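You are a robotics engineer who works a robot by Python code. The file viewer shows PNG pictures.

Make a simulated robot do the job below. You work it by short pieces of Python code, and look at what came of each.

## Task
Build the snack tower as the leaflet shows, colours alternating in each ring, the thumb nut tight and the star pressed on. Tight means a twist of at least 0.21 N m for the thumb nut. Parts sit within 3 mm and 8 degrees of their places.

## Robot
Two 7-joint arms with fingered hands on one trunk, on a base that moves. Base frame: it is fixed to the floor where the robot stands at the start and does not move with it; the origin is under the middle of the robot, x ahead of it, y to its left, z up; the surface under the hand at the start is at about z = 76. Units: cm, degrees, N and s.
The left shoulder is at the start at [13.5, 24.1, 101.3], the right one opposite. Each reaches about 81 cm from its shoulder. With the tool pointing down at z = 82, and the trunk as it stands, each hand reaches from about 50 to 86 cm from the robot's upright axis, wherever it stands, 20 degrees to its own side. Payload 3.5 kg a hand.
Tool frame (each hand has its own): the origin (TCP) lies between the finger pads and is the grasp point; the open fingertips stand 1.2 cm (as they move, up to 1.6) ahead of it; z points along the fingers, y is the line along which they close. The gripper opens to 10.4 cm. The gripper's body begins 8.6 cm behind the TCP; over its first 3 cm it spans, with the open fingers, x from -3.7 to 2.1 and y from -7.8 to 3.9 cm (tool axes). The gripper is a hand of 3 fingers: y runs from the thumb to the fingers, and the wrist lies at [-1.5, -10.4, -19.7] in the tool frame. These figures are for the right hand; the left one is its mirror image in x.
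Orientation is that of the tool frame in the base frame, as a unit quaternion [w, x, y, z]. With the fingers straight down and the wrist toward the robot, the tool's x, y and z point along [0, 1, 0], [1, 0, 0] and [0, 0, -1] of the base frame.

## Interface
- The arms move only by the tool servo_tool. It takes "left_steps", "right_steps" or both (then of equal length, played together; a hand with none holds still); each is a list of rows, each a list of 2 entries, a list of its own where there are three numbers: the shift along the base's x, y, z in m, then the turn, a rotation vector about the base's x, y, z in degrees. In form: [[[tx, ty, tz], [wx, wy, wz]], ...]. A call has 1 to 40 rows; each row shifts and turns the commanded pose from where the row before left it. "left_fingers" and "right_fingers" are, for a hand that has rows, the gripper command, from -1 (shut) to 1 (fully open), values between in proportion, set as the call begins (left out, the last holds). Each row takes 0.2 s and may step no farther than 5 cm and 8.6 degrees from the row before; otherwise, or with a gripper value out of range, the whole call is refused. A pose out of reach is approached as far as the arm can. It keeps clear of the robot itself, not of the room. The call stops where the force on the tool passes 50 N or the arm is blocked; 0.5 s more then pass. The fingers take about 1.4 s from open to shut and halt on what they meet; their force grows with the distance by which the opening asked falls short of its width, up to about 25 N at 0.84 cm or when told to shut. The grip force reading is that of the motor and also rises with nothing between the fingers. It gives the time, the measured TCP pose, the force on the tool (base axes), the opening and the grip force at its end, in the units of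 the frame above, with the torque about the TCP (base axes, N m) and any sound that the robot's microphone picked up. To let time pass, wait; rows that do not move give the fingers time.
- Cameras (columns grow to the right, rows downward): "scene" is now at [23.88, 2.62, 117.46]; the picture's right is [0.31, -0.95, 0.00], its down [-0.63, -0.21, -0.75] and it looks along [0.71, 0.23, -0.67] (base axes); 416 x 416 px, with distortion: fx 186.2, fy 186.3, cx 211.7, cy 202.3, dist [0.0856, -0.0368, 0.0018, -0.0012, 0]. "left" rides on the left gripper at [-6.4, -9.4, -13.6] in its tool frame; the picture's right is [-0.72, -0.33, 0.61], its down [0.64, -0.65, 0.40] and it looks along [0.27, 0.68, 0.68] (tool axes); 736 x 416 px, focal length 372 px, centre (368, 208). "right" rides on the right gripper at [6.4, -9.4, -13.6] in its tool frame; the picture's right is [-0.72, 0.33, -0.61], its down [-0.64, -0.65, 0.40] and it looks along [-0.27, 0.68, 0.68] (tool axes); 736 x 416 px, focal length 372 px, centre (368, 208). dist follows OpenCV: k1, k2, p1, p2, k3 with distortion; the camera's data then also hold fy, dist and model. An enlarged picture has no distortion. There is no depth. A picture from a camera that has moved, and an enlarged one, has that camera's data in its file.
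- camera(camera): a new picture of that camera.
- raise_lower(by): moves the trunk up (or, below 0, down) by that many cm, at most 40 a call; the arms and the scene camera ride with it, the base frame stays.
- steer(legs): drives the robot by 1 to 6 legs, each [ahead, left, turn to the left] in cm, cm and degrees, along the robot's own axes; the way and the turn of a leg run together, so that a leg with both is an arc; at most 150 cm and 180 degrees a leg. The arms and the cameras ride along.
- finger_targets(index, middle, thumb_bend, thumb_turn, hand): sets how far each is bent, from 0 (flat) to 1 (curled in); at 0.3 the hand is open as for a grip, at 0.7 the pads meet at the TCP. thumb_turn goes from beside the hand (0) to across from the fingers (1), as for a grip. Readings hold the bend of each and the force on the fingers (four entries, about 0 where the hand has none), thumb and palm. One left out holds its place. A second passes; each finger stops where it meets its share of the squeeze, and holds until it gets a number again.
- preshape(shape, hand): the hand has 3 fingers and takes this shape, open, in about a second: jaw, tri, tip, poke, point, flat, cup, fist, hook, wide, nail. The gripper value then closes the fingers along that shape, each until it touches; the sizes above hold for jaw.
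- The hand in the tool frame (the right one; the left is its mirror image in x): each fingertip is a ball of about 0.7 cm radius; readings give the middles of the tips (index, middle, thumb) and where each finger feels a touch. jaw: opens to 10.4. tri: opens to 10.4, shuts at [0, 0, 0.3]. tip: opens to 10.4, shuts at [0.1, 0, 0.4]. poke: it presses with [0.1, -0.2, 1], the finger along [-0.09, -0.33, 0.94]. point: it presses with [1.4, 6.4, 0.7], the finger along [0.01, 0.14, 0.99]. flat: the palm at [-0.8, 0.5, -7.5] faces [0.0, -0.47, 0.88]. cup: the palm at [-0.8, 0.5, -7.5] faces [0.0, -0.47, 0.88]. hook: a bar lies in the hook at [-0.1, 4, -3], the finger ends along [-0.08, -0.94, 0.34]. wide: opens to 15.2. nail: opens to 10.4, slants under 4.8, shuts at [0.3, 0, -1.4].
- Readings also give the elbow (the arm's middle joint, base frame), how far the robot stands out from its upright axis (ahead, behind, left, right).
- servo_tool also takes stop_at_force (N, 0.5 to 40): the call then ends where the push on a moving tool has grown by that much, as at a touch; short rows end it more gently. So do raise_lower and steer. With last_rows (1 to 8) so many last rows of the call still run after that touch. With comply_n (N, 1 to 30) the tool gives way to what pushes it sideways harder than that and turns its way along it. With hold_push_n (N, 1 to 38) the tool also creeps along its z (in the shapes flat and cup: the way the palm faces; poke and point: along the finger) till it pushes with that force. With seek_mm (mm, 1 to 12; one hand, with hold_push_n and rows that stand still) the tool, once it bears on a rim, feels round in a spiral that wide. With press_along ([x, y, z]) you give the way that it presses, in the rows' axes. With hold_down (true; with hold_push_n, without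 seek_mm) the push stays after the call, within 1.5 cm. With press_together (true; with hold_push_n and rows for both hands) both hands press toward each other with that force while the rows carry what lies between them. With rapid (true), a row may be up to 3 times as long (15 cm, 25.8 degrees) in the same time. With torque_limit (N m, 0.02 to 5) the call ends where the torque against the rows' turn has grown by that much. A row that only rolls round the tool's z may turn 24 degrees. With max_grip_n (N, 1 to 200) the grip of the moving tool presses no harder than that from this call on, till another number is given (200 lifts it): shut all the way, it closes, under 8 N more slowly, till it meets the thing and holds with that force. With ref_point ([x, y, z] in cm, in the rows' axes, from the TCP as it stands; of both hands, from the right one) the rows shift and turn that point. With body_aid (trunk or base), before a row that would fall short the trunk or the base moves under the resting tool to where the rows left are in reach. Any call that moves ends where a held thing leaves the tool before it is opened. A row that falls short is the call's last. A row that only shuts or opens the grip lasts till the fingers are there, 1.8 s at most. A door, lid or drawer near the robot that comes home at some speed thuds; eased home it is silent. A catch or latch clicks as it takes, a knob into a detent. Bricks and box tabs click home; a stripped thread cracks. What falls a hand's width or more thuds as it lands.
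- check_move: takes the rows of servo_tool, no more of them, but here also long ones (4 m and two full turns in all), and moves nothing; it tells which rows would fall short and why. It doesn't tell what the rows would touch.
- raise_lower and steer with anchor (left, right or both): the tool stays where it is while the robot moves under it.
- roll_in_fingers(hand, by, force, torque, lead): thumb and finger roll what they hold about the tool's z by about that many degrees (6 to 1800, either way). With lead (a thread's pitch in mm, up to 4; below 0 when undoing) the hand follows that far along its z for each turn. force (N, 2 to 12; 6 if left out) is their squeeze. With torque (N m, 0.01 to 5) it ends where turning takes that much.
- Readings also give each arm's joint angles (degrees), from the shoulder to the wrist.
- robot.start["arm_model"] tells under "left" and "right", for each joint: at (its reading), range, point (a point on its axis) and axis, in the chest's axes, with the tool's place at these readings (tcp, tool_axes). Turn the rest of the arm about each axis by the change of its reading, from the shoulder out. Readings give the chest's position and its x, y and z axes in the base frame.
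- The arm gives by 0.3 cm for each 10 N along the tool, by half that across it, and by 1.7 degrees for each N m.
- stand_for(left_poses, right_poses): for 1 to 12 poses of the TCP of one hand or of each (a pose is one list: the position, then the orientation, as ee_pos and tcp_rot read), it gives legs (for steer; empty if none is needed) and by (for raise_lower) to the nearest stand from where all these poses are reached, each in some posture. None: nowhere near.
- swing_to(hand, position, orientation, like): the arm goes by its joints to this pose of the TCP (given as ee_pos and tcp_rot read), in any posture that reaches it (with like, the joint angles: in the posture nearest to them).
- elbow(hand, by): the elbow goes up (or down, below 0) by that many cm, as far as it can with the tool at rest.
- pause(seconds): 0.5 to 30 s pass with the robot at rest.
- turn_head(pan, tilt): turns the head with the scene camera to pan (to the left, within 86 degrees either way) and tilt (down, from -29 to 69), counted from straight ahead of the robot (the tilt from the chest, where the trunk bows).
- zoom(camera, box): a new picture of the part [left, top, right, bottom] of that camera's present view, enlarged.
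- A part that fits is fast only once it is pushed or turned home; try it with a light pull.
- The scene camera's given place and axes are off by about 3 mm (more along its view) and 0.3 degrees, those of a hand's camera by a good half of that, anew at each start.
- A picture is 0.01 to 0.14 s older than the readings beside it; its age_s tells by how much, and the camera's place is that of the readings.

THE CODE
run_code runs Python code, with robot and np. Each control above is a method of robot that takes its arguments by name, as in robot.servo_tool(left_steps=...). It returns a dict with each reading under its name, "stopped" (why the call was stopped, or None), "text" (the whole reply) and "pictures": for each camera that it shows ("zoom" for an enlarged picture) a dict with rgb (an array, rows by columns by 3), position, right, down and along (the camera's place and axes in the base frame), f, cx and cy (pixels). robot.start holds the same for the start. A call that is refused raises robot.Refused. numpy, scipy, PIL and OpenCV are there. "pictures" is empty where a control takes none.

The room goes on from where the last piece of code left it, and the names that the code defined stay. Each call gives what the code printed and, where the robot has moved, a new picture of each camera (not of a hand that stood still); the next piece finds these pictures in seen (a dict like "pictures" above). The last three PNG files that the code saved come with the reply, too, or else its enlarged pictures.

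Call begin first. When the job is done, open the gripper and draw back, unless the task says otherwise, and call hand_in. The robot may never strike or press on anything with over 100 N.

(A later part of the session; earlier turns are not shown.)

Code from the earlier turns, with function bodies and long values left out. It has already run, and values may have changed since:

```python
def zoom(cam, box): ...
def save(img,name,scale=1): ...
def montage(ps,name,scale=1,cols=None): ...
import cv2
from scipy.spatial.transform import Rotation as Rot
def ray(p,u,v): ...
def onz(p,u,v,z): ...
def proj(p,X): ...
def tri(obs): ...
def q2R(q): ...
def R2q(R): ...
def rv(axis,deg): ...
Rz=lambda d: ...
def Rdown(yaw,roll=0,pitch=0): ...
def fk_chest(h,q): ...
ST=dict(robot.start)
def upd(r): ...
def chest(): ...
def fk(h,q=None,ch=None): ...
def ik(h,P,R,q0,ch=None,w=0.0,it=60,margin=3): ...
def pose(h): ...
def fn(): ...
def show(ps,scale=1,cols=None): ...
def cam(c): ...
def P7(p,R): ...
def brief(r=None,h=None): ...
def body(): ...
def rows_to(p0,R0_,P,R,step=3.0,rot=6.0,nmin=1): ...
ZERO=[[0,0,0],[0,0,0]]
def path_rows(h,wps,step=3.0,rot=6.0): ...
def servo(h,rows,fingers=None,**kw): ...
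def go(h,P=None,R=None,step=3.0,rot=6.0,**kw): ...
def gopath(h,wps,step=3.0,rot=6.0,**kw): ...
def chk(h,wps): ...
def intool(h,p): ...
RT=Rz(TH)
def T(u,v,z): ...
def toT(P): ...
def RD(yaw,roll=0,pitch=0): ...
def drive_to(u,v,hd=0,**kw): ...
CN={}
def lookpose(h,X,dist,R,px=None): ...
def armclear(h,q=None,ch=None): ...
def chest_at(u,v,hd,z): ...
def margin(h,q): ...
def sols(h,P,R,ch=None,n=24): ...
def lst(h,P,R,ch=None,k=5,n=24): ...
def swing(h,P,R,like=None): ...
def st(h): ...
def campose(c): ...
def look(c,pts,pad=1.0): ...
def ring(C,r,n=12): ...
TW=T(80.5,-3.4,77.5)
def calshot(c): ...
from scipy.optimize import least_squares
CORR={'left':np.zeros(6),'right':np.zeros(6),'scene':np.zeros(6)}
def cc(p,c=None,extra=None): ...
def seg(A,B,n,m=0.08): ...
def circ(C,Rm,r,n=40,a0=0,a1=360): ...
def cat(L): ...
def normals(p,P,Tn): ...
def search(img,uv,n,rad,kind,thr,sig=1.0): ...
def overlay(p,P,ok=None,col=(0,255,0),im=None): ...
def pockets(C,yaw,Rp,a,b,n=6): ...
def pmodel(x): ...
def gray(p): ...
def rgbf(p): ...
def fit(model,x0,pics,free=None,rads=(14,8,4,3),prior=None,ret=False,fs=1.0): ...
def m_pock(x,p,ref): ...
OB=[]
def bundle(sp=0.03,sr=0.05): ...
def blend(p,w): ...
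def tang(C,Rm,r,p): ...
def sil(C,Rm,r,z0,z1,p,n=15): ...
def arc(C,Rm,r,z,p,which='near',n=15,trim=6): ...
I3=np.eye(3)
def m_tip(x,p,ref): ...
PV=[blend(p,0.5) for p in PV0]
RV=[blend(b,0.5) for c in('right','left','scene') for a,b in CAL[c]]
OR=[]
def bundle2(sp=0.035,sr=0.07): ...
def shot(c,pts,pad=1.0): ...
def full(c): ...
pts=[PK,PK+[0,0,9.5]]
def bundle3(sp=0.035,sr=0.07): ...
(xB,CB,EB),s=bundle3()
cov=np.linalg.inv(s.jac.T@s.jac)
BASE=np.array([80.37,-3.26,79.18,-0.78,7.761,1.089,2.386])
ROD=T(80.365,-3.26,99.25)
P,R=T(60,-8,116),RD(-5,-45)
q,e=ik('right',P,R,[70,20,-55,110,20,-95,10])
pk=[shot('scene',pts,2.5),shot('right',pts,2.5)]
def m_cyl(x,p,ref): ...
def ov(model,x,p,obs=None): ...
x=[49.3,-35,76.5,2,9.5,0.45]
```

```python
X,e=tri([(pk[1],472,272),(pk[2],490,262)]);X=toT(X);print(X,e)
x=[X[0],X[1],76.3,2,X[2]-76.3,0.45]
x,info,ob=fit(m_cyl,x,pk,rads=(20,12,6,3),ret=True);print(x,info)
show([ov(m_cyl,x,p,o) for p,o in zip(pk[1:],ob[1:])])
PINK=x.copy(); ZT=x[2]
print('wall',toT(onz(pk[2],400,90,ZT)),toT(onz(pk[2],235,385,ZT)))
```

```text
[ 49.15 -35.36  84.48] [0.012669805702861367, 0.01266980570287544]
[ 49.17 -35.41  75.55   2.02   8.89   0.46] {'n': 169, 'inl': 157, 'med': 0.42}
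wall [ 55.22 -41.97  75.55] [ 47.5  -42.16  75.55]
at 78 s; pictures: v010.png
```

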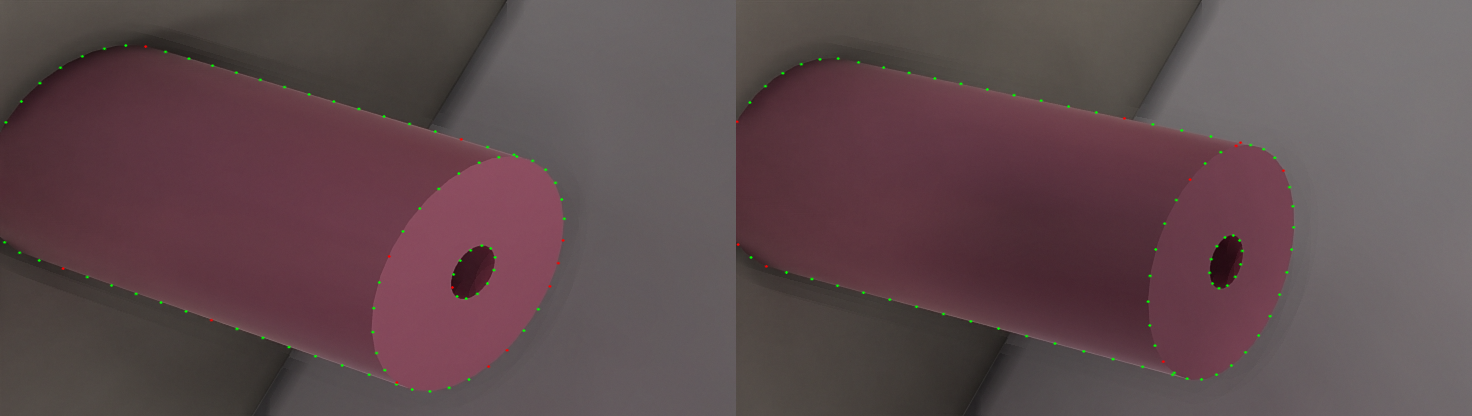

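```python
def gcmd(gap): return float(np.clip(-1+2*gap/10.4,-1,1))
def grip(h,gap=None,cmd=None,n=1,**kw):
    c=gcmd(gap) if cmd is None else cmd
    return servo(h,[ZERO]*n,fingers=c,**kw)
for g in(6.5,4,2.6,1.8,1.0):
    r=grip('right',g); print(g,ST['right_finger_gap'],ST['right_fingertips'],ST['right_bend'])
z=shot('right',[pose('right')[0]],4)
grip('right',6.5)
show(z)
```

```text
6.5 6.53 [[0.57, 3.94, 0.43], [-1.04, 3.95, 0.39], [0.02, -3.88, 0.37]] [0.45, 0.45, 0.45, 0.99]
4 3.86 [[0.62, 2.5, 0.4], [-1.13, 2.63, 0.39], [-0.01, -2.8, 0.36]] [0.56, 0.55, 0.55, 1.0]
2.6 2.55 [[0.57, 1.97, 0.46], [-1.05, 2.02, 0.34], [0.0, -1.91, 0.29]] [0.61, 0.61, 0.6, 1.0]
1.8 1.73 [[0.64, 1.5, 0.36], [-1.16, 1.59, 0.38], [-0.03, -1.55, 0.28]] [0.64, 0.63, 0.64, 1.0]
1.0 0.96 [[0.56, 1.03, 0.26], [-1.0, 1.13, 0.29], [0.12, -0.88, 0.18]] [0.69, 0.67, 0.67, 1.0]
at 86 s; pictures: scene, right, v011.png
```

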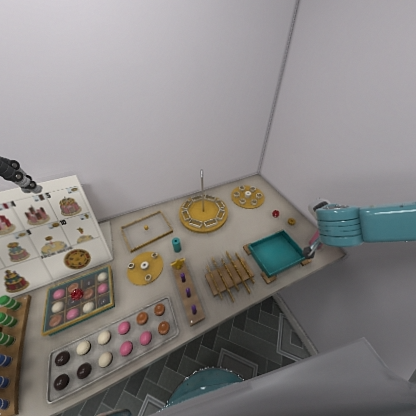

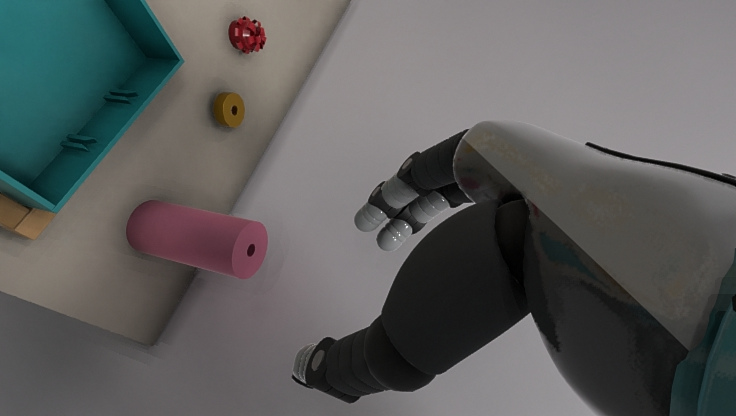

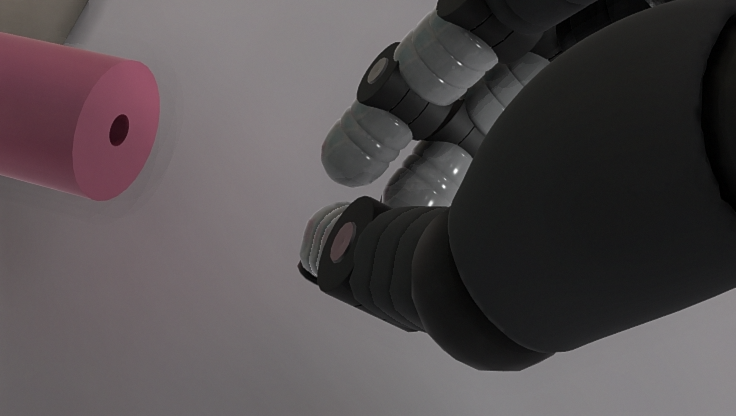

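```python
def tcp_for(h,G,R,off=(-0.15,0,0.3)):
    o=np.array(off,float)*([1,1,1] if h=='right' else [-1,1,1]); return np.array(G)-R@o
def pose2(h):
    """tool pose: mean of the tool reading and the camera's reading"""
    P,R=pose(h); p=cam(h); Rc=np.array([p['right'],p['down'],p['along']]).T; R2=Rc@CN[h][1].T
    Rm=Rot.from_rotvec(0.5*Rot.from_matrix(R2@R.T).as_rotvec()).as_matrix()@R
    return 0.5*(P+p['position']-Rm@CN[h][0]),Rm
Rg=RD(-15,-45); G=T(49.17,-35.35,82.7); Pg=tcp_for('right',G,Rg)
go('right',Pg+[0,0,5],Rg); st('right')
go('right',Pg,Rg,step=1,stop_at_force=4); st('right')
z=shot('right',[G+[0,0,2],G-[0,0,7]],3); s_=shot('scene',[G+[0,0,2],G-[0,0,7]],3)
y,info,ob=fit(m_cyl,PINK,[z],free=[0,1,2],rads=(14,8,4),ret=True);print(y,info)
show([ov(m_cyl,y,z,ob[0]),s_])
```

```text
right T [ 49.42 -35.06  87.83] rv [-44.7   6.1 -14.1] F [0.0, -0.3, 0.5] gap 6.43 grip 0.1 q [  86   74 -120  118   11  -80   63] elb [ 24.  -33.4 118.7] wr [ 42.7 -19.9 102.9]
STOPPED: stopped in row 3 (right hand): the force on the tool changed by as much as was asked; the commanded pose now lies on the row's line, as far along as the tool got
right T [ 49.29 -35.03  86.31] rv [-44.6   5.7 -14.1] F [0.3, 0.4, 2.0] gap 6.43 grip 0.1 q [  84   72 -120  116    9  -79   66] elb [ 24.5 -33.3 118.1] wr [ 42.5 -19.9 101.3]
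numpy/_core/fromnumeric.py:3860: RuntimeWarning: Mean of empty slice.
  return _methods._mean(a, axis=axis, dtype=dtype,
numpy/_core/_methods.py:144: RuntimeWarning: invalid value encountered in scalar divide
  ret = ret.dtype.type(ret / rcount)
[ 49.17 -35.41  75.55   2.02   8.89   0.46] {'n': 0, 'inl': 0, 'med': nan}
at 89 s; pictures: scene, right, v012.png
```

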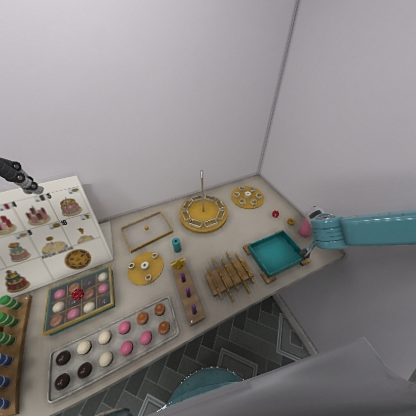

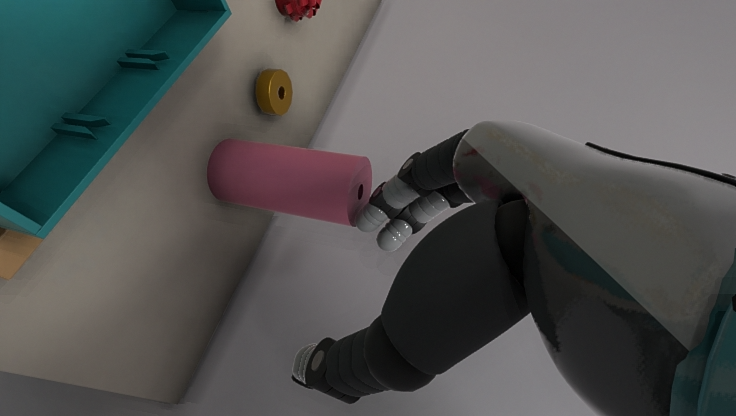

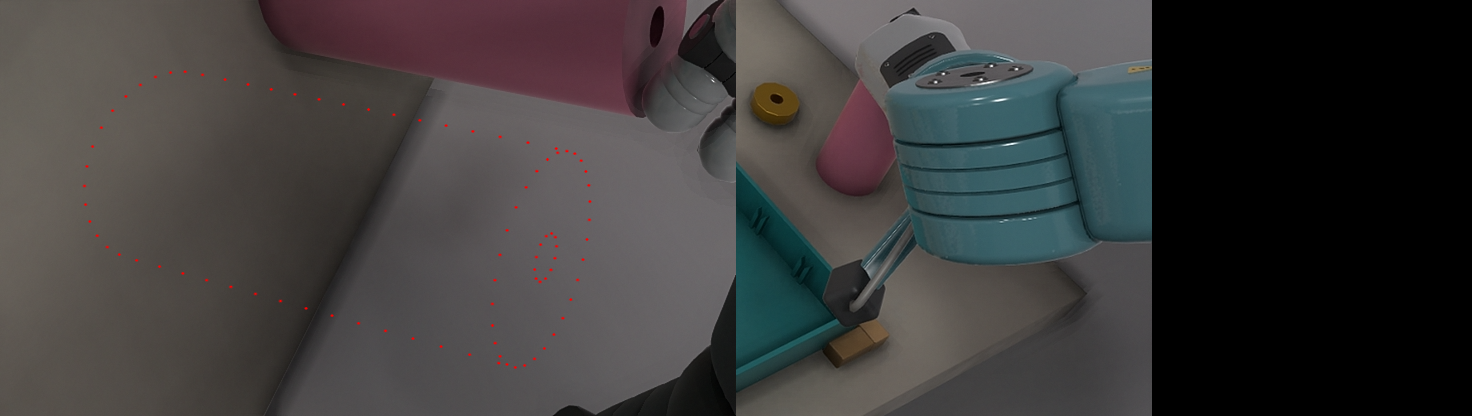

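```python
P,R=pose('right'); go('right',P+[0,0,5],R,step=1); st('right')
p=full('right')
c=onz(z,657,27,84.45); print(toT(c))
pts=[c,c-[0,0,9]]
pk=[shot('right',pts,3)]
go('right',T(52,-24,100),RD(-25,-35)); pk.append(shot('right',pts,3)); pk.append(shot('scene',pts,3))
x=np.r_[toT(c)[:2],75.7,2.0,8.8,0.455]
x,info,ob=fit(m_cyl,x,pk[:2],free=[0,1,2],rads=(30,20,12),ret=True);print(x,info)
x,info,ob=fit(m_cyl,x,pk,rads=(8,5,3),ret=True);print(x,info)
show([ov(m_cyl,x,p,o) for p,o in zip(pk,ob)],0.8)
```

```text
right T [ 49.38 -34.96  91.33] rv [-44.4   5.8 -14. ] F [0.1, 1.0, -0.4] gap 6.47 grip 0.1 q [  89   78 -116  123   14  -82   58] elb [ 22.2 -33.8 119.6] wr [ 42.6 -19.9 106.4]
[ 55.38 -36.55  84.45]
[ 54.76 -35.61  75.93   2.     8.8    0.46] {'n': 167, 'inl': 150, 'med': 0.42}
[ 54.76 -35.6   75.94   2.     8.8    0.45] {'n': 187, 'inl': 164, 'med': 0.43}
at 92 s; pictures: scene, right, v013.png
```

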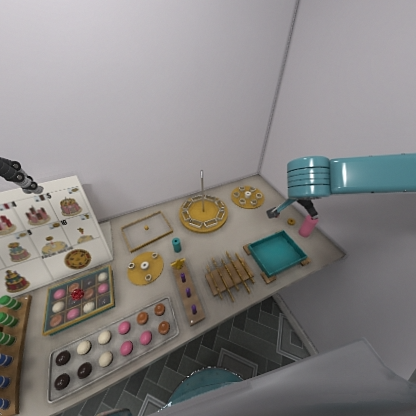

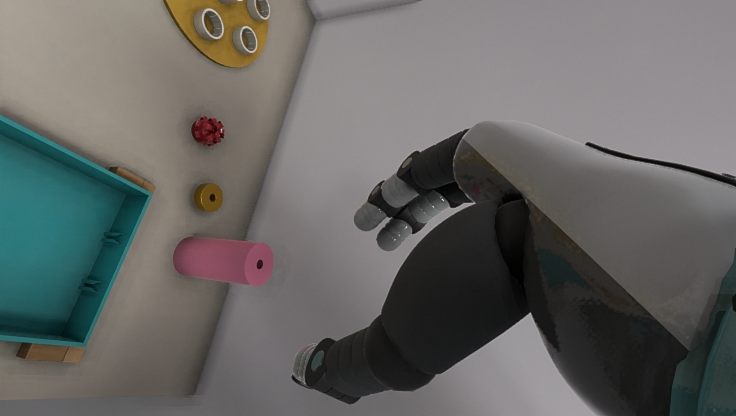

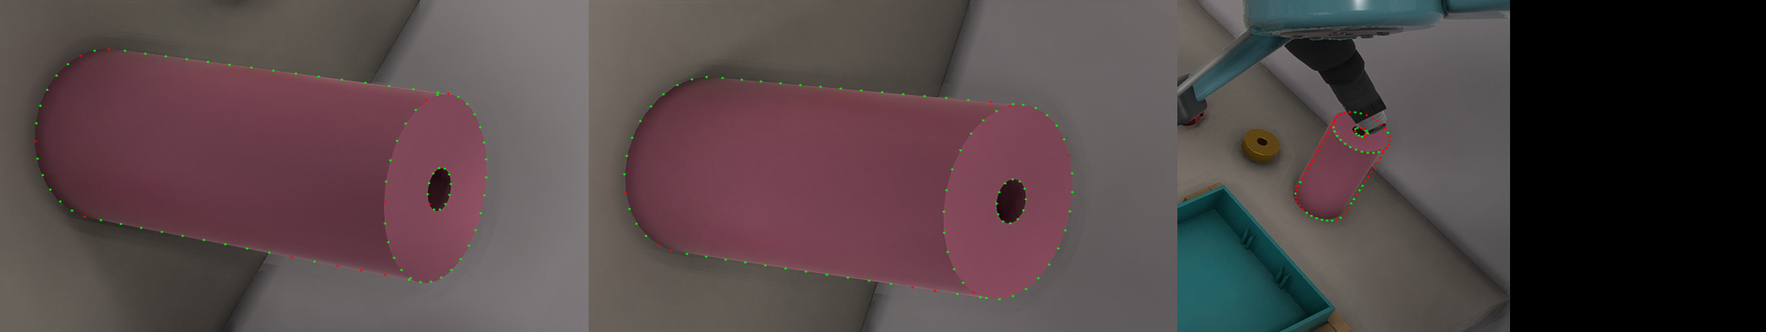

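```python
PINK=x.copy(); ZT=76.0
Rg=RD(-15,-45); G=T(x[0],x[1],82.9); Pg=tcp_for('right',G,Rg)
go('right',Pg+[0,0,6],Rg); 
z=shot('right',[G+[0,0,2],G-[0,0,7]],3)
y,info,ob=fit(m_cyl,PINK,[z],free=[0,1,2],rads=(14,8,4),ret=True);print(y,info)
if info['inl']>50 and np.linalg.norm(y[:2]-PINK[:2])<0.5:
    G=T(y[0],y[1],82.9); Pg=tcp_for('right',G,Rg)
    go('right',Pg,Rg,step=1,stop_at_force=4); st('right')
    z=shot('right',[G+[0,0,2],G-[0,0,7]],3)
    y,info,ob=fit(m_cyl,y,[z],free=[0,1,2],rads=(14,8,4),ret=True);print(y,info)
show([ov(m_cyl,y,z,ob[0])])
```

```text
[ 54.84 -35.59  75.81   2.     8.8    0.45] {'n': 82, 'inl': 82, 'med': 0.37}
right T [ 54.9  -35.23  83.2 ] rv [-44.9   5.9 -14.1] F [0.3, -0.1, 0.3] gap 6.47 grip 0.1 q [  81   61 -118  101   13  -74   67] elb [ 30.  -31.3 116.1] wr [ 48.3 -20.2  98. ]
[ 54.81 -35.57  75.97   2.     8.8    0.45] {'n': 63, 'inl': 59, 'med': 0.27}
at 96 s; pictures: scene, right, v014.png
```

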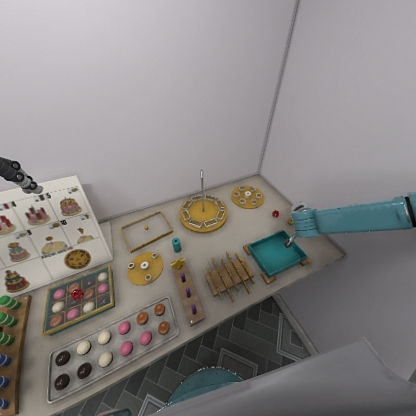

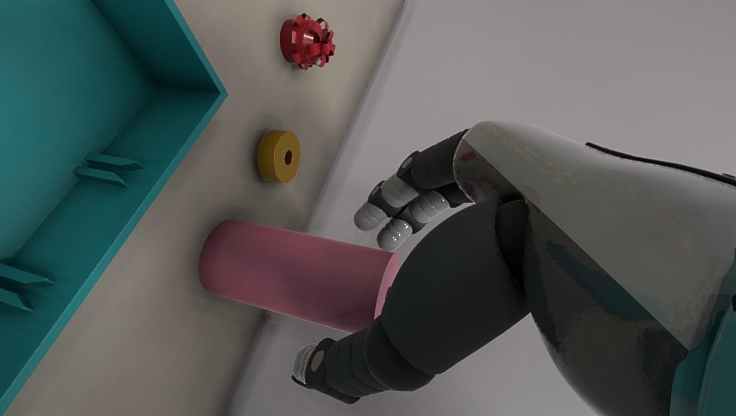

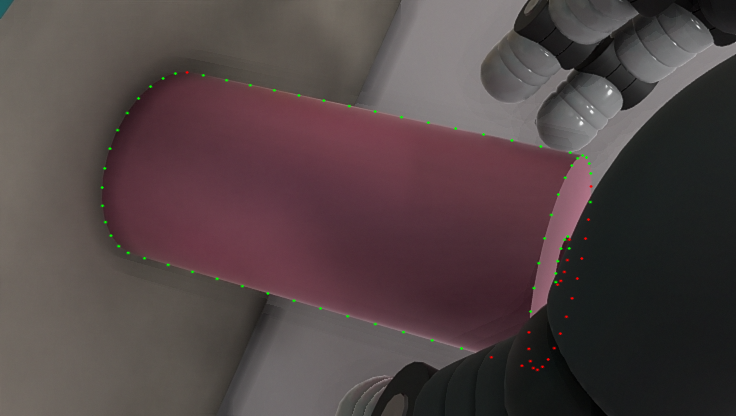

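```python
def RV3(a): return RT@Rot.from_rotvec(np.radians(a)).as_matrix()
def mk_cyl(r,h,rh=None,top=True,bottom='near',zs=None):
    def m(x,p,ref):
        C=T(*x[:3]); M=RV3([x[3],x[4],0]); z0,z1=zs or (0,h)
        L=[(*sil(C,M,r,z0,z1,p,20),rgbf,'edge',2)]
        if top: L.append((*arc(C,M,r,h,p,'all' if top is True else top,24),rgbf,'edge',2))
        if bottom: L.append((*arc(C,M,r,0,p,bottom,16),rgbf,'edge',2))
        if rh: L.append((*arc(C,M,rh,h,p,'all',12),rgbf,'edge',2))
        return L
    return m
def fing(h): print(h,'gap',ST[h+'_finger_gap'],'grip',ST[h+'_gripper_force'],'ff',ST[h+'_finger forces'],'tips',ST[h+'_fingertips'],'F',ST[h+'_force'])
r=grip('right',cmd=-1,max_grip_n=10); fing('right'); print(r['text'][-400:])
mp=mk_cyl(2.0,8.8,top='near')
z=shot('right',[G+[0,0,2],G-[0,0,7]],3); y,info,ob=fit(mp,np.r_[y[:3],0,0],[z],rads=(20,10,4),ret=True);print(y,info)
P0,R=pose('right'); go('right',P0+[0,0,4],R,step=0.8); fing('right')
z=shot('right',[G+[0,0,6],G-[0,0,3]],3); y,info,ob=fit(mp,y+[0,0,4,0,0],[z],rads=(20,10,4),ret=True);print(y,info)
show([ov(mp,y,z,ob[0])])
```

```text
right gap 3.26 grip 9.8 ff [5.7, 3.0, 0.0, 0.1, 8.4, 0.0] tips [[0.66, 2.25, 0.31], [-1.14, 2.13, 0.38], [0.04, -2.58, 0.37]] F [-0.5, -0.3, 0.3]
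12.8, -74.2, 67.1]
right_elbow: [34.12, -26.59, 116.08]
right joints allow a turn about the tool's z of: [130.0, -140.0]
trunk travel left (down, up): [-31.7, 43.7]
robot x, y, heading: [13.08, 23.05, -1.4]
stands out: [53.3, 24.0, 57.6, 56.4]
chest position: [17.6, 22.96, 122.11]
chest axes: [[0.993, -0.0256, -0.1153], [0.0257, 0.9997, 0.0], [0.1152, -0.003, 0.9933]]
head pan, tilt: [-15.0, 44.9]
[ 54.81 -35.59  76.02  -0.44  -0.03] {'n': 63, 'inl': 60, 'med': 0.18}
right gap 3.21 grip 10.2 ff [5.8, 3.1, 0.0, 0.1, 8.6, 0.1] tips [[0.72, 2.23, 0.29], [-1.14, 2.13, 0.38], [0.04, -2.58, 0.37]] F [-0.3, 0.1, -0.2]
[ 54.62 -35.37  79.99   4.     2.45] {'n': 49, 'inl': 30, 'med': 1.27}
at 100 s; pictures: scene, right, v015.png
```

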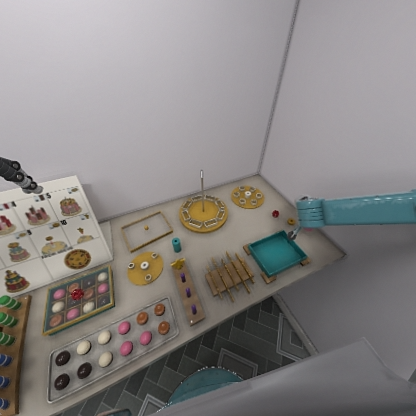

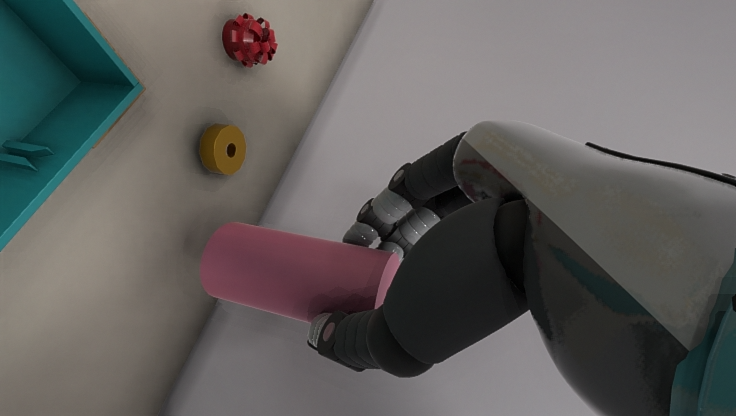

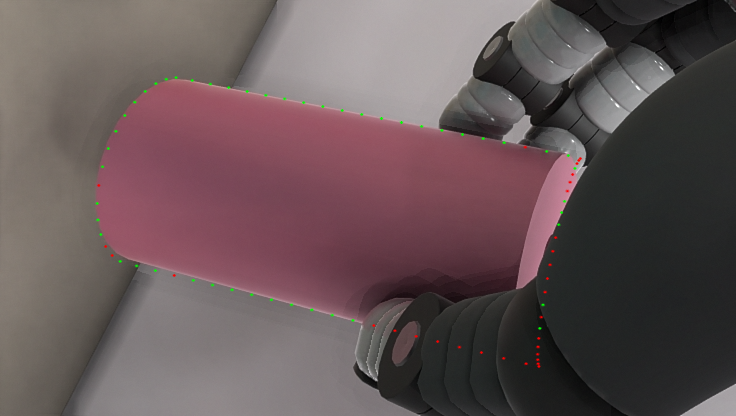

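```python
def x2M(x): return T(*x[:3]),RV3([x[3],x[4],x[5] if len(x)>5 else 0])
def M2x(C,M,n=5):
    if n==5:
        a=RT.T@M[:,2]; w=np.cross([0,0,1],a); s=np.linalg.norm(w); w=w/max(s,1e-12)*np.degrees(np.arctan2(s,a[2])); return np.r_[toT(C),w[:2]]
    return np.r_[toT(C),Rot.from_matrix(RT.T@M).as_rotvec(degrees=True)]
HELD={}
def set_held(h,x,PR=None):
    P,R=PR or pose2(h); C,M=x2M(x); HELD[h]=(R.T@(C-P),R.T@M)
def held_now(h,n=5,PR=None):
    P,R=PR or pose2(h); c,m=HELD[h]; return M2x(P+R@c,R@m,n)
def tool_for(h,C,M):
    c,m=HELD[h]; R=M@m.T; return C-R@c,R
y,info,ob=fit(mp,[54.81,-35.59,80.0,-0.4,0],[z],rads=(8,5,3),ret=True,prior=[.3,.3,.3,2,2]);print(y,info)
set_held('right',y)
P0,R=pose('right')
gopath('right',[(T(55,-33,97),R),(T(62,-18,111),R)],step=2); st('right')
yh=held_now('right'); print(yh)
z=shot('right',[T(*yh[:3]),T(*yh[:3])+[0,0,9]],3); y,info,ob=fit(mp,yh,[z],rads=(8,5,3),ret=True,prior=[.3,.3,.3,2,2]);print(y,info)
show([ov(mp,y,z,ob[0])])
```

```text
[ 54.72 -35.59  79.86   1.37   1.16] {'n': 51, 'inl': 44, 'med': 0.5}
right T [ 61.89 -17.92 111.2 ] rv [-44.9   5.9 -14.3] F [-0.5, -0.2, 0.5] gap 3.21 grip 10.3 q [ 113   41 -103  113   50 -109   53] elb [ 38.7 -25.3 128.7] wr [ 55.1  -2.7 126.2]
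[ 61.6  -18.22 104.09   1.36   1.18]
[ 61.62 -18.23 103.95   4.58   3.04] {'n': 46, 'inl': 37, 'med': 0.5}
at 104 s; pictures: scene, right, v016.png
```

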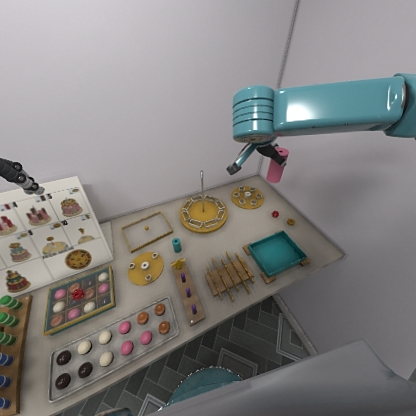

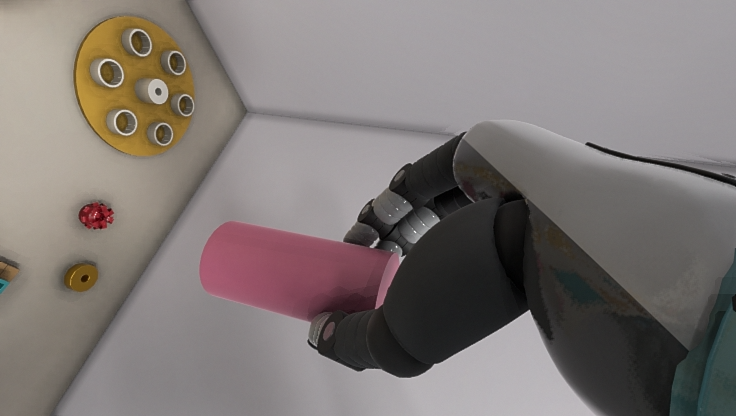

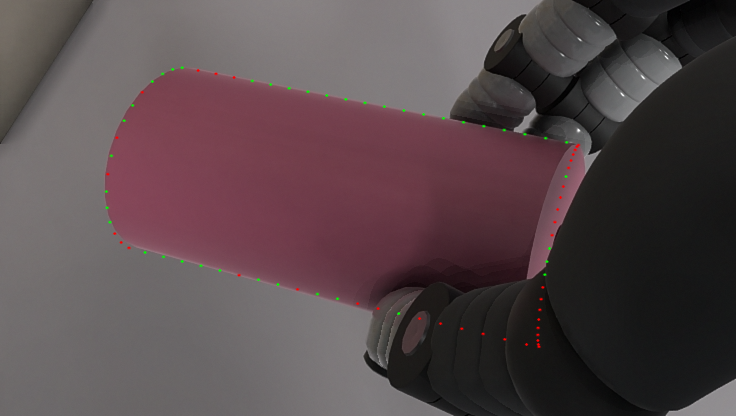

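```python
def lab(p):
    L=cv2.cvtColor(p['rgb'].astype(np.float32)/255,cv2.COLOR_RGB2Lab).astype(float); return L*[1.2,2.5,2.5]
def chroma(p):
    L=cv2.cvtColor(p['rgb'].astype(np.float32)/255,cv2.COLOR_RGB2Lab).astype(float); return L*[0.3,3,3]
def mk_cyl(r,h,rh=None,top=True,bottom='near',zs=None,fun=chroma):
    def m(x,p,ref):
        C=T(*x[:3]); M=RV3([x[3],x[4],0]); z0,z1=zs or (0,h)
        L=[(*sil(C,M,r,z0,z1,p,20),fun,'edge',2)]
        if top: L.append((*arc(C,M,r,h,p,'all' if top is True else top,24),lab,'edge',1.5))
        if bottom: L.append((*arc(C,M,r,0,p,bottom,16),fun,'edge',2))
        if rh: L.append((*arc(C,M,rh,h,p,'all',12),lab,'edge',2))
        return L
    return m
mp=mk_cyl(2.0,8.8,top='near')
s_=shot('scene',[T(*yh[:3]),T(*yh[:3])+[0,0,9]],3)
for t in(-3,0,3):
    y,info,ob=fit(mp,np.r_[yh[:3],t,t*0.7],[z],rads=(10,5,3),ret=True,prior=[.3,.3,.3,5,5]);print(y,info)
y,info,ob=fit(mp,np.r_[yh[:3],-1,-1],[z,s_],rads=(12,8,5,3),ret=True,prior=[.3,.3,.3,5,5]);print(y,info)
show([ov(mp,y,z,ob[0]),ov(mp,y,s_,ob[1])])
```

```text
[ 61.71 -18.35 104.    -0.97   0.26] {'n': 68, 'inl': 68, 'med': 0.08}
[ 61.71 -18.35 104.    -0.97   0.26] {'n': 69, 'inl': 69, 'med': 0.07}
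[ 61.6  -18.1  104.11   2.68   1.94] {'n': 46, 'inl': 42, 'med': 0.23}
[ 61.69 -18.2  104.17  -2.84  -0.26] {'n': 87, 'inl': 77, 'med': 0.37}
at 104 s; pictures: v017.png
```

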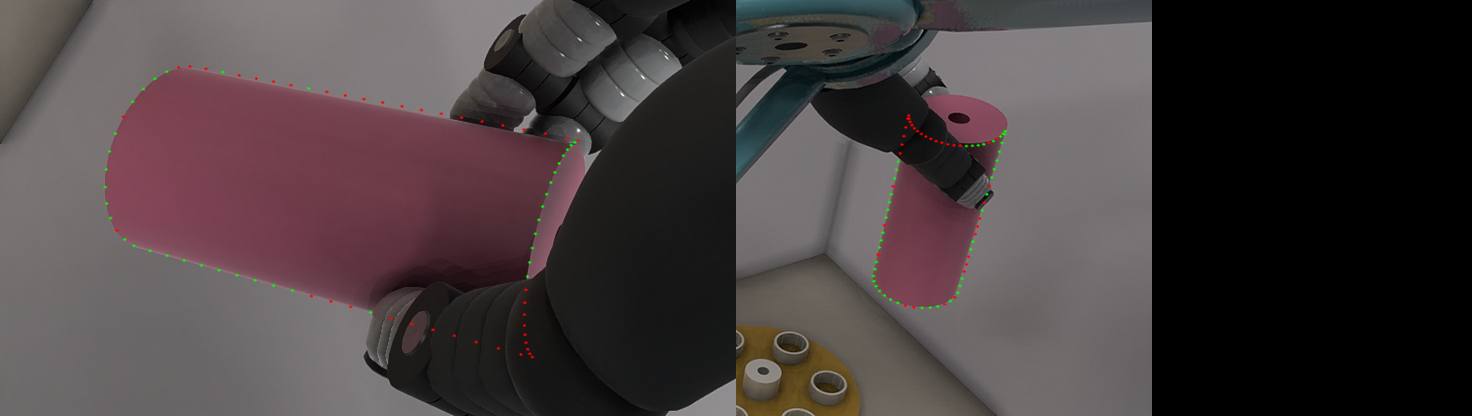

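```python
y,info,ob=fit(mp,np.r_[yh[:3],-1,0.2],[z],rads=(10,5,3),ret=True,prior=[.3,.3,.3,5,5]);set_held('right',y)
def upright(h,Rt):
    """tool orientation near Rt that makes the held thing's axis vertical"""
    a=Rt@HELD[h][1][:,2]; w=np.cross(a,[0,0,1.]); s=np.linalg.norm(w)
    return Rot.from_rotvec(w/max(s,1e-12)*np.arctan2(s,a[2])).as_matrix()@Rt
def tcp_at(h,C,R): return np.array(C)-R@HELD[h][0]
Rg=upright('right',RD(-5,-45))
gopath('right',[(tcp_at('right',ROD+[0,0,4],Rg),Rg)],step=2); go('right',tcp_at('right',ROD+[0,0,1.0],Rg),Rg,step=1); st('right')
def tower_model(rod=(-19,-3),tip=True,pock=True,extra=None):
    def m(p):
        L=[]
        if pock: L.append((*pmodel(BASE),gray,'ridge',3))
        if rod: L.append((*sil(ROD,I3,0.394,rod[0],rod[1],p,20),lab,'edge',1.2))
        if tip: L+=[(*arc(ROD,I3,0.293,0,p,'far',10,25),lab,'edge',1.2),(*sil(ROD,I3,0.391,-2.3,-0.5,p,8),lab,'edge',1.2)]
        if extra: L+=extra(p)
        return L
    return m
def reloc(pics,m,rads=(12,7,4,3),sp=0.15,sr=0.15,e0=None):
    """common correction of one camera's pictures from known static edges"""
    e=np.zeros(6) if e0 is None else e0.copy(); M=[m(p) for p in pics]
    for rad in rads:
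        obs=[]
        for p,L in zip(pics,M):
            q=cc(p,e); g=[]
            for P,Tn,fun,kind,thr in L:
                uv,n=normals(q,P,Tn); key='_'+fun.__name__
                if key not in p: p[key]=fun(p)
                tg,ok=search(p[key],uv,n,rad,kind,thr,1.5 if kind=='ridge' else 1.0); g.append((tg,n,ok))
            obs.append(g)
        def res(e):
            o=[e/np.array([sp]*3+[sr]*3)]
            for p,L,g in zip(pics,M,obs):
                q=cc(p,e)
                for l,(tg,n,ok) in zip(L,g): o.append(((proj(q,l[0])-tg)*n).sum(1)[ok])
            return np.concatenate(o)
        s=least_squares(res,e,loss='cauchy',f_scale=max(1,rad/5),x_scale='jac'); e=s.x
    r=s.fun[6:]; info=dict(n=len(r),inl=int((np.abs(r)<1.5).sum()),med=round(float(np.median(np.abs(r))),2) if len(r) else None)
    return e,info
def ovs(p,m,im=None): return overlay(p,np.vstack([l[0] for l in m(p)]),col=(0,200,255),im=im)
def both(model,x,p,m): return overlay(p,np.vstack([l[0] for l in model(x,p,x)]),im=ovs(p,m))
yh=held_now('right'); print(yh)
tm=tower_model()
za=shot('right',[T(*yh[:3])-[0,0,4],T(*yh[:3])+[0,0,9]],2.5); zb=shot('right',ring(TW+[0,0,1.5],9.5),0.3)
sa=shot('scene',[T(*yh[:3])-[0,0,4],T(*yh[:3])+[0,0,9]],2.5); sb=shot('scene',ring(TW+[0,0,1.5],9.5),0.3)
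e,info=reloc([za,zb],tm);print('right',e,info); za,zb=cc(za,e),cc(zb,e)
e,info=reloc([sa,sb],tm,sp=.3,sr=.3);print('scene',e,info); sa,sb=cc(sa,e),cc(sb,e)
for pics in([za],[sa],[za,sa]):
    y,info=fit(mp,yh,pics,rads=(10,5,3),prior=[.3,.3,.3,2,2]);print(y,info,'off',y[:3]-toT(ROD))
show([both(mp,y,za,tm),both(mp,y,sa,tm),ovs(zb,tm),ovs(sb,tm)],1,2)
```

```text
right T [ 80.49  -3.11 107.52] rv [-44.2   1.6  -5. ] F [-0.1, -0.2, -0.7] gap 3.26 grip 10.4 q [ 103    0 -103   53   48  -86   37] elb [ 48.5  -6.  125.1] wr [ 71.1  10.3 122.7]
[ 80.45  -3.46 100.31  -0.03  -0.31]
right [ 0.05 -0.04 -0.02  0.    0.02 -0.05] {'n': 112, 'inl': 111, 'med': 0.11}
scene [ 0.03 -0.03  0.   -0.05  0.01  0.01] {'n': 210, 'inl': 207, 'med': 0.11}
[ 80.51  -3.43 100.35   0.02  -0.4 ] {'n': 65, 'inl': 65, 'med': 0.05} off [ 0.14 -0.17  1.1 ]
[ 81.04  -3.53 100.03   0.02  -0.01] {'n': 67, 'inl': 64, 'med': 0.11} off [ 0.68 -0.27  0.78]
[ 80.48  -3.37 100.43  -0.8   -0.79] {'n': 111, 'inl': 110, 'med': 0.38} off [ 0.12 -0.11  1.18]
at 107 s; pictures: scene, right, v018.png
```

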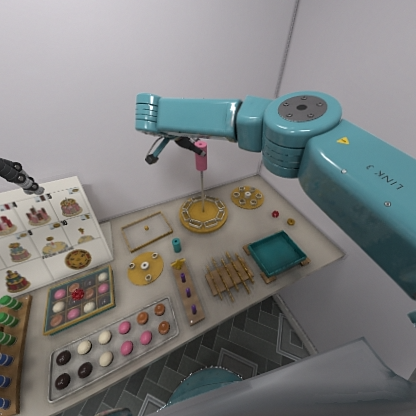

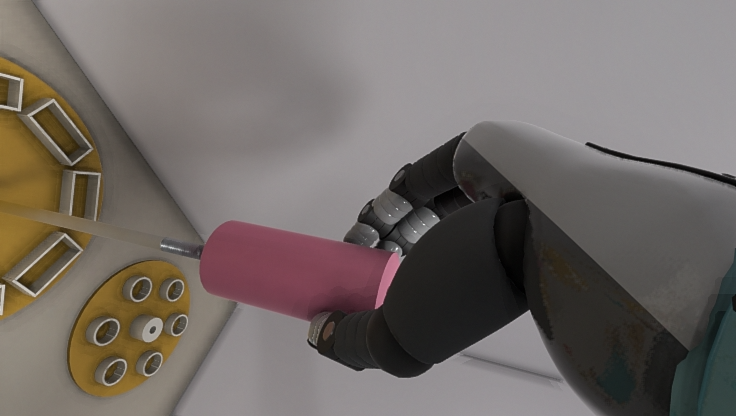

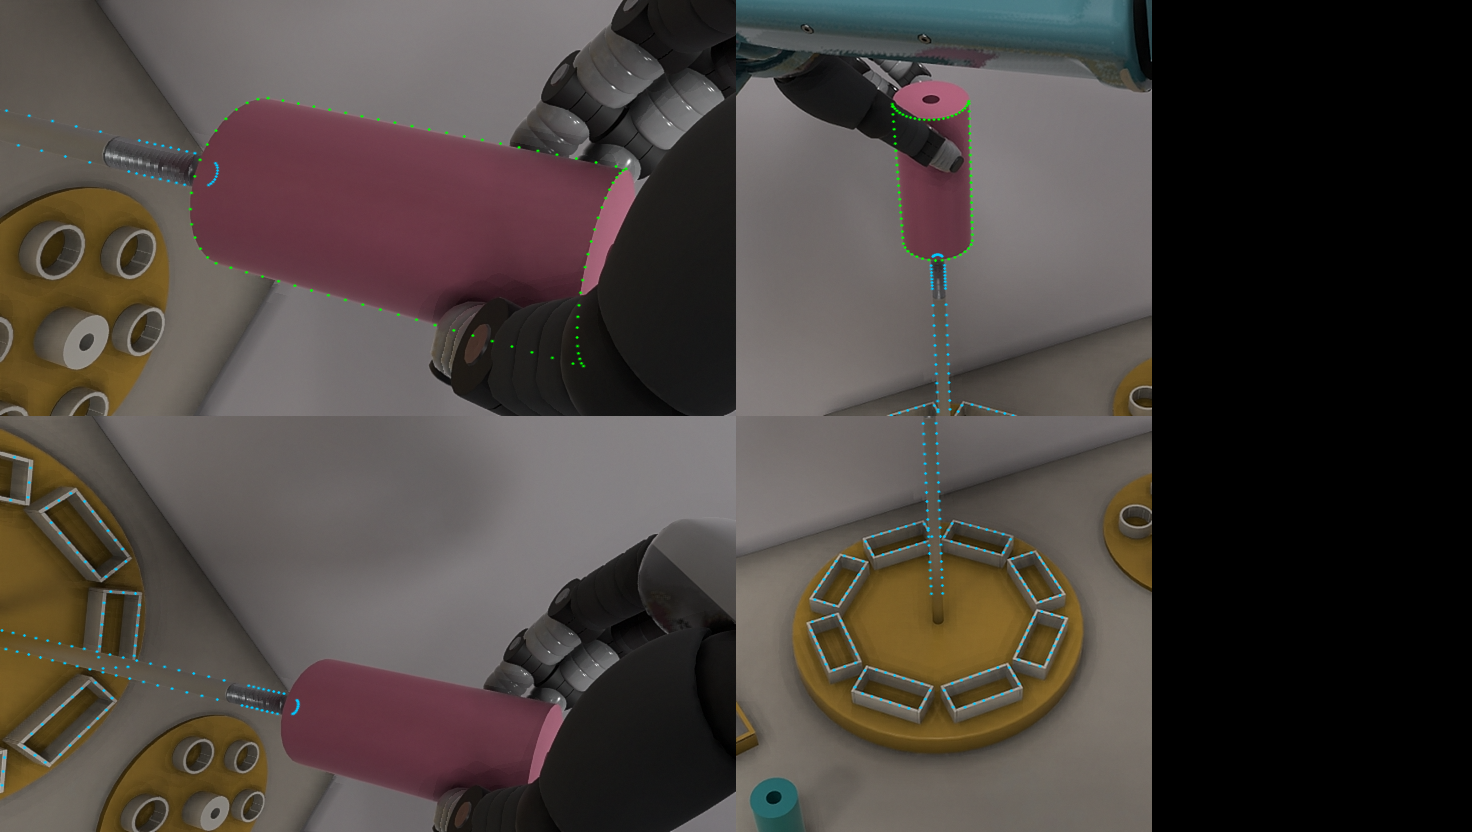

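```python
def mk_cylf(**kw):
    def m(x,p,ref): return mk_cyl(x[5],x[6],**kw)(x,p,ref)
    return m
mpf=mk_cylf(top='near')
y2,info=fit(mpf,np.r_[80.45,-3.35,100.4,0,-0.4,1.985,8.75],[za,sa],rads=(5,3,3),prior=[.5,.5,.5,3,3,.1,.3]);print(np.round(y2,3).tolist(),info,'off',y2[:3]-toT(ROD))
```

```text
[80.433, -3.298, 100.458, -0.252, -0.44, 1.977, 8.74] {'n': 122, 'inl': 122, 'med': 0.18} off [ 0.07 -0.04  1.21]
at 107 s; pictures: none, as the robot has not moved
```

```python
def nudge(h,d,w=(0,0,0),about=None,step=0.5,rot=3,hold=0,**kw):
    """d, w in table axes (cm, deg)"""
    d=RT@np.array(d,float); w=RT@np.array(w,float)
    n=int(max(1,np.ceil(np.linalg.norm(d)/step),np.ceil(np.linalg.norm(w)/rot)))
    if about is not None: kw['ref_point']=[float(a) for a in (np.array(about)-pose(h)[0])]
    return servo(h,[[(d/n/100).tolist(),(w/n).tolist()]]*n+[ZERO]*hold,**kw)
def ft(h): print(h,toT(pose(h)[0]),'F',toT(ST[h+'_force']),'T',toT(ST[h+'_ft_torque']),'gap',ST[h+'_finger_gap'],ST[h+'_finger forces'])
mp=mk_cyl(1.977,8.74,top='near'); set_held('right',y2[:5])
nudge('right',[-0.07,0.04,-0.5],[0.2,0.4,0],about=T(*y2[:3]),hold=3); ft('right')
r=nudge('right',[0,0,-2.5],step=0.2,stop_at_force=2.5); ft('right')
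def see_on_rod(h,model,yh,H,cams=None,pad=2.5,prior=[.3,.3,.3,2,2],tm=None,draw=True):
    tm=tm or tower_model(); pics=[]
    for c in cams or [h,'scene']:
        a=shot(c,[T(*yh[:3])-[0,0,3],T(*yh[:3])+[0,0,H]],pad); b=shot(c,ring(TW+[0,0,1.5],9.5),0.3)
        k=0.15 if c!='scene' else 0.3
        e,info=reloc([a,b],tm,sp=k,sr=k); print(' ',c,e,info); pics.append(cc(a,e))
    y,info=fit(model,yh,pics,rads=(10,5,3),prior=prior);print(y,info,'off',y[:3]-toT(ROD))
    if draw: show([both(model,y,p,tm) for p in pics])
    return y,pics
y,pics=see_on_rod('right',mp,held_now('right'),9,tm=tower_model(rod=(-19,-5),tip=False))
```

```text
right [ 80.6   -3.04 106.9 ] F [ 0.26  0.37 -0.1 ] T [-0.03  0.   -0.03] gap 3.27 [6.7, 2.3, 0.0, 0.0, 8.9, 0.0]
right [ 80.52  -3.06 104.47] F [-0.4   0.06 -0.4 ] T [ 0.    0.02 -0.03] gap 3.34 [6.6, 2.6, 0.0, 0.0, 9.0, 0.1]
  right [ 0.04 -0.01 -0.02 -0.05  0.   -0.08] {'n': 105, 'inl': 104, 'med': 0.08}
  scene [ 0.03  0.04  0.01  0.02  0.01 -0.01] {'n': 254, 'inl': 250, 'med': 0.11}
[80.25 -3.23 97.5   0.14  1.07] {'n': 126, 'inl': 126, 'med': 0.13} off [-0.11  0.03 -1.75]
at 112 s; pictures: scene, right, v019.png
```

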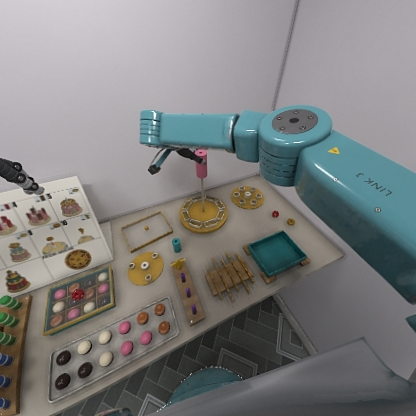

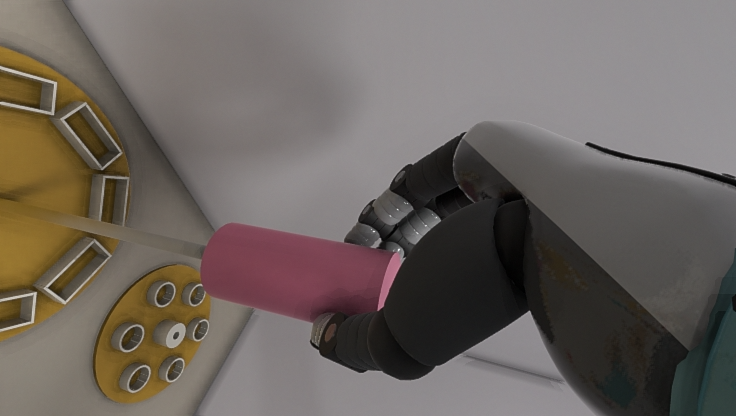

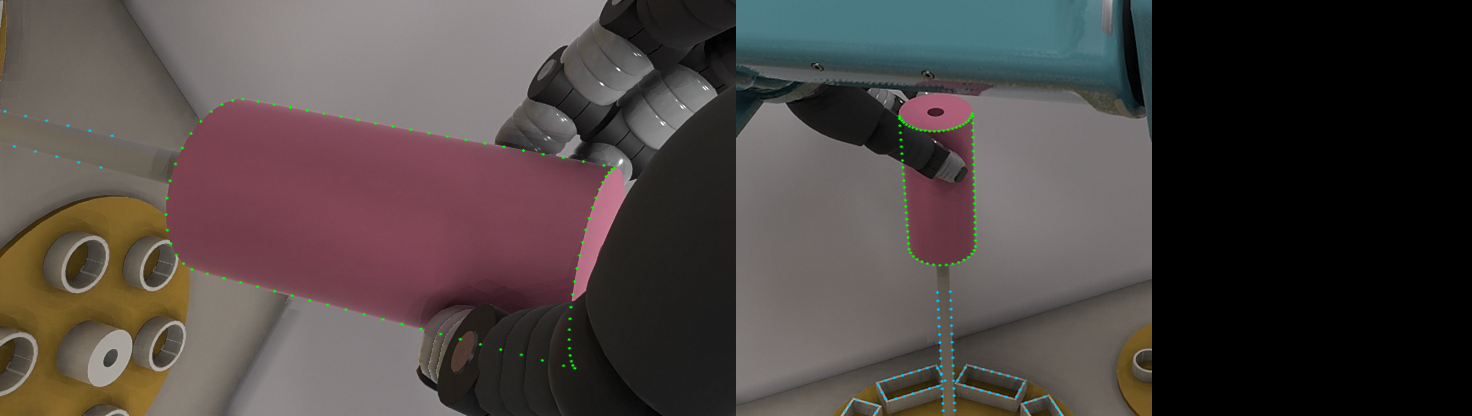

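```python
nudge('right',[-0.07,0.02,0])
for k in range(4):
    r=nudge('right',[0,0,-4.5],step=0.45,stop_at_force=3); ft('right')
    if r['stopped']: break
if not r['stopped']:
    r=nudge('right',[0,0,-3],step=0.15,stop_at_force=2.5); ft('right')
st('right'); print(held_now('right'))
```

```text
STOPPED: stopped in row 5 (right hand): the force on the tool changed by as much as was asked; the commanded pose now lies on the row's line, as far along as the tool got
right [ 80.45  -3.11 103.47] F [0.62 0.11 0.  ] T [ 0.03 -0.02 -0.02] gap 3.35 [6.7, 2.5, 0.1, 0.0, 8.8, 0.0]
right T [ 80.45  -3.11 103.47] rv [-44.    2.   -4.6] F [0.6, 0.2, 0.0] gap 3.35 grip 10.0 q [  99   -1 -104   51   45  -84   39] elb [ 48.6  -5.7 122.8] wr [ 71.1  10.4 118.7]
[80.34 -3.15 96.4  -0.07 -0.02]
at 114 s; pictures: scene, right
```

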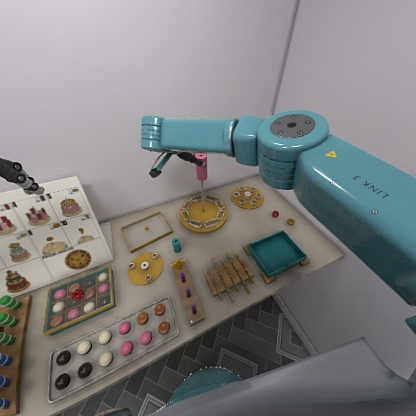

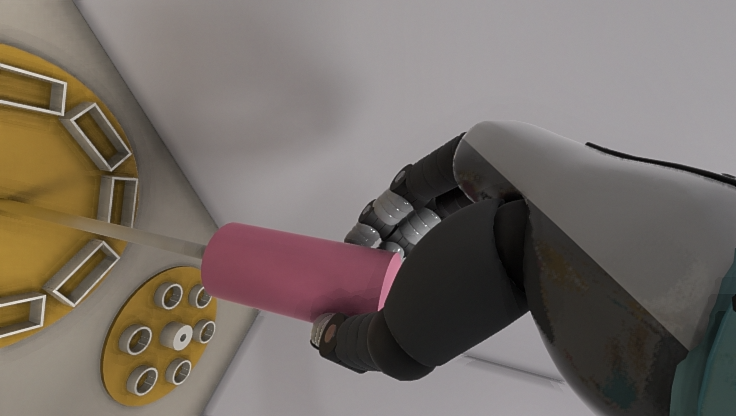

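```python
nudge('right',[0,0,0.3],hold=2); ft('right')
tm5=tower_model(rod=(-19,-5),tip=False)
y,pics=see_on_rod('right',mp,held_now('right'),9,tm=tm5,draw=False)
set_held('right',y)
```

```text
right [ 80.44  -3.03 103.7 ] F [-0.03  0.51 -0.7 ] T [-0.02 -0.03  0.01] gap 3.35 [6.7, 2.5, 0.1, 0.1, 8.8, 0.0]
  right [ 0.01 -0.05  0.06 -0.03 -0.04 -0.06] {'n': 118, 'inl': 117, 'med': 0.13}
  scene [ 0.05 -0.03  0.01 -0.04  0.    0.01] {'n': 261, 'inl': 256, 'med': 0.1}
[80.26 -3.25 96.68  0.28  0.57] {'n': 128, 'inl': 128, 'med': 0.16} off [-0.1   0.01 -2.57]
at 115 s; pictures: scene, 188_zoom.png, 190_zoom.png, 192_zoom.png
```

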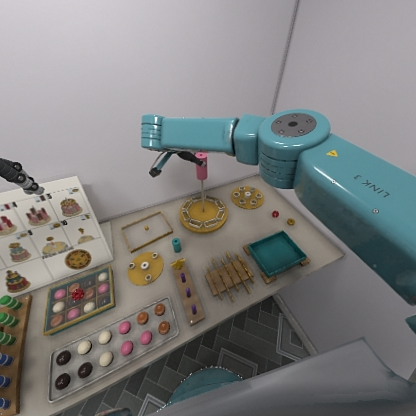

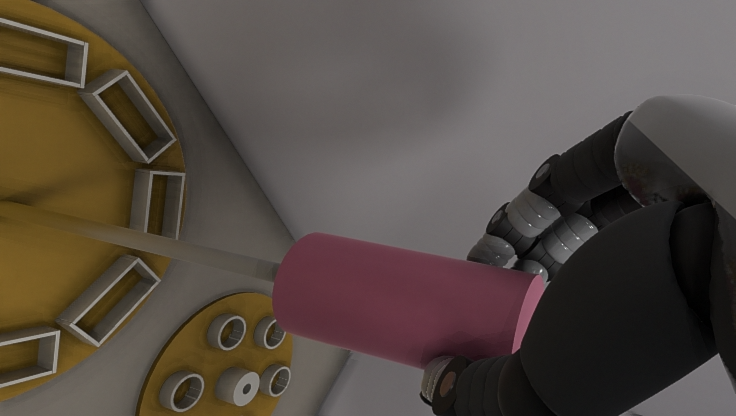

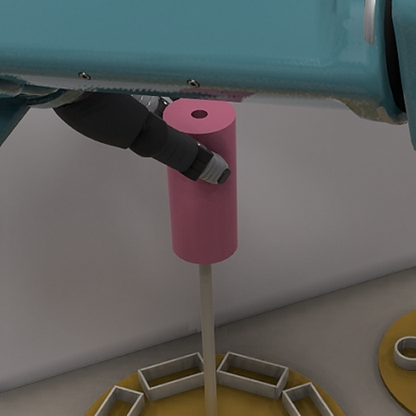

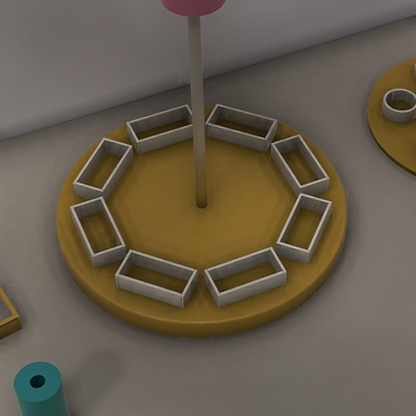

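```python
def nopic(): save(np.zeros((8,8,3)),fn())
nudge('right',[0.14,0,0],[-0.2,-0.3,0],about=T(*y[:3]),hold=2); ft('right')
y,pics=see_on_rod('right',mp,held_now('right'),9,tm=tm5,draw=False)
r=nudge('right',[0,0,-1.5],step=0.15,stop_at_force=3); ft('right')
nopic()
```

```text
right [ 80.63  -3.04 103.77] F [-0.57 -0.42 -1.4 ] T [-0.   -0.02  0.  ] gap 3.35 [6.5, 2.5, 0.1, 0.0, 8.9, 0.0]
  right [-0.02  0.06 -0.01 -0.04 -0.03 -0.06] {'n': 117, 'inl': 116, 'med': 0.11}
  scene [ 0.04 -0.06  0.02 -0.06  0.01  0.01] {'n': 260, 'inl': 256, 'med': 0.1}
[80.31 -3.32 96.71 -0.03  0.76] {'n': 123, 'inl': 123, 'med': 0.14} off [-0.05 -0.06 -2.54]
STOPPED: stopped in row 5 (right hand): the force on the tool changed by as much as was asked; the commanded pose now lies on the row's line, as far along as the tool got
right [ 80.48  -3.03 103.42] F [0.75 1.   0.6 ] T [ 0.   -0.04  0.02] gap 3.34 [6.2, 2.2, 0.1, 0.0, 8.2, 0.0]
at 117 s; pictures: scene, v020.png
```

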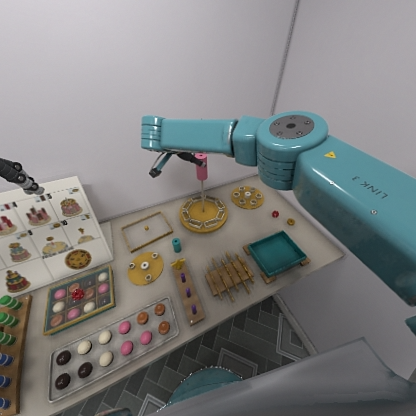

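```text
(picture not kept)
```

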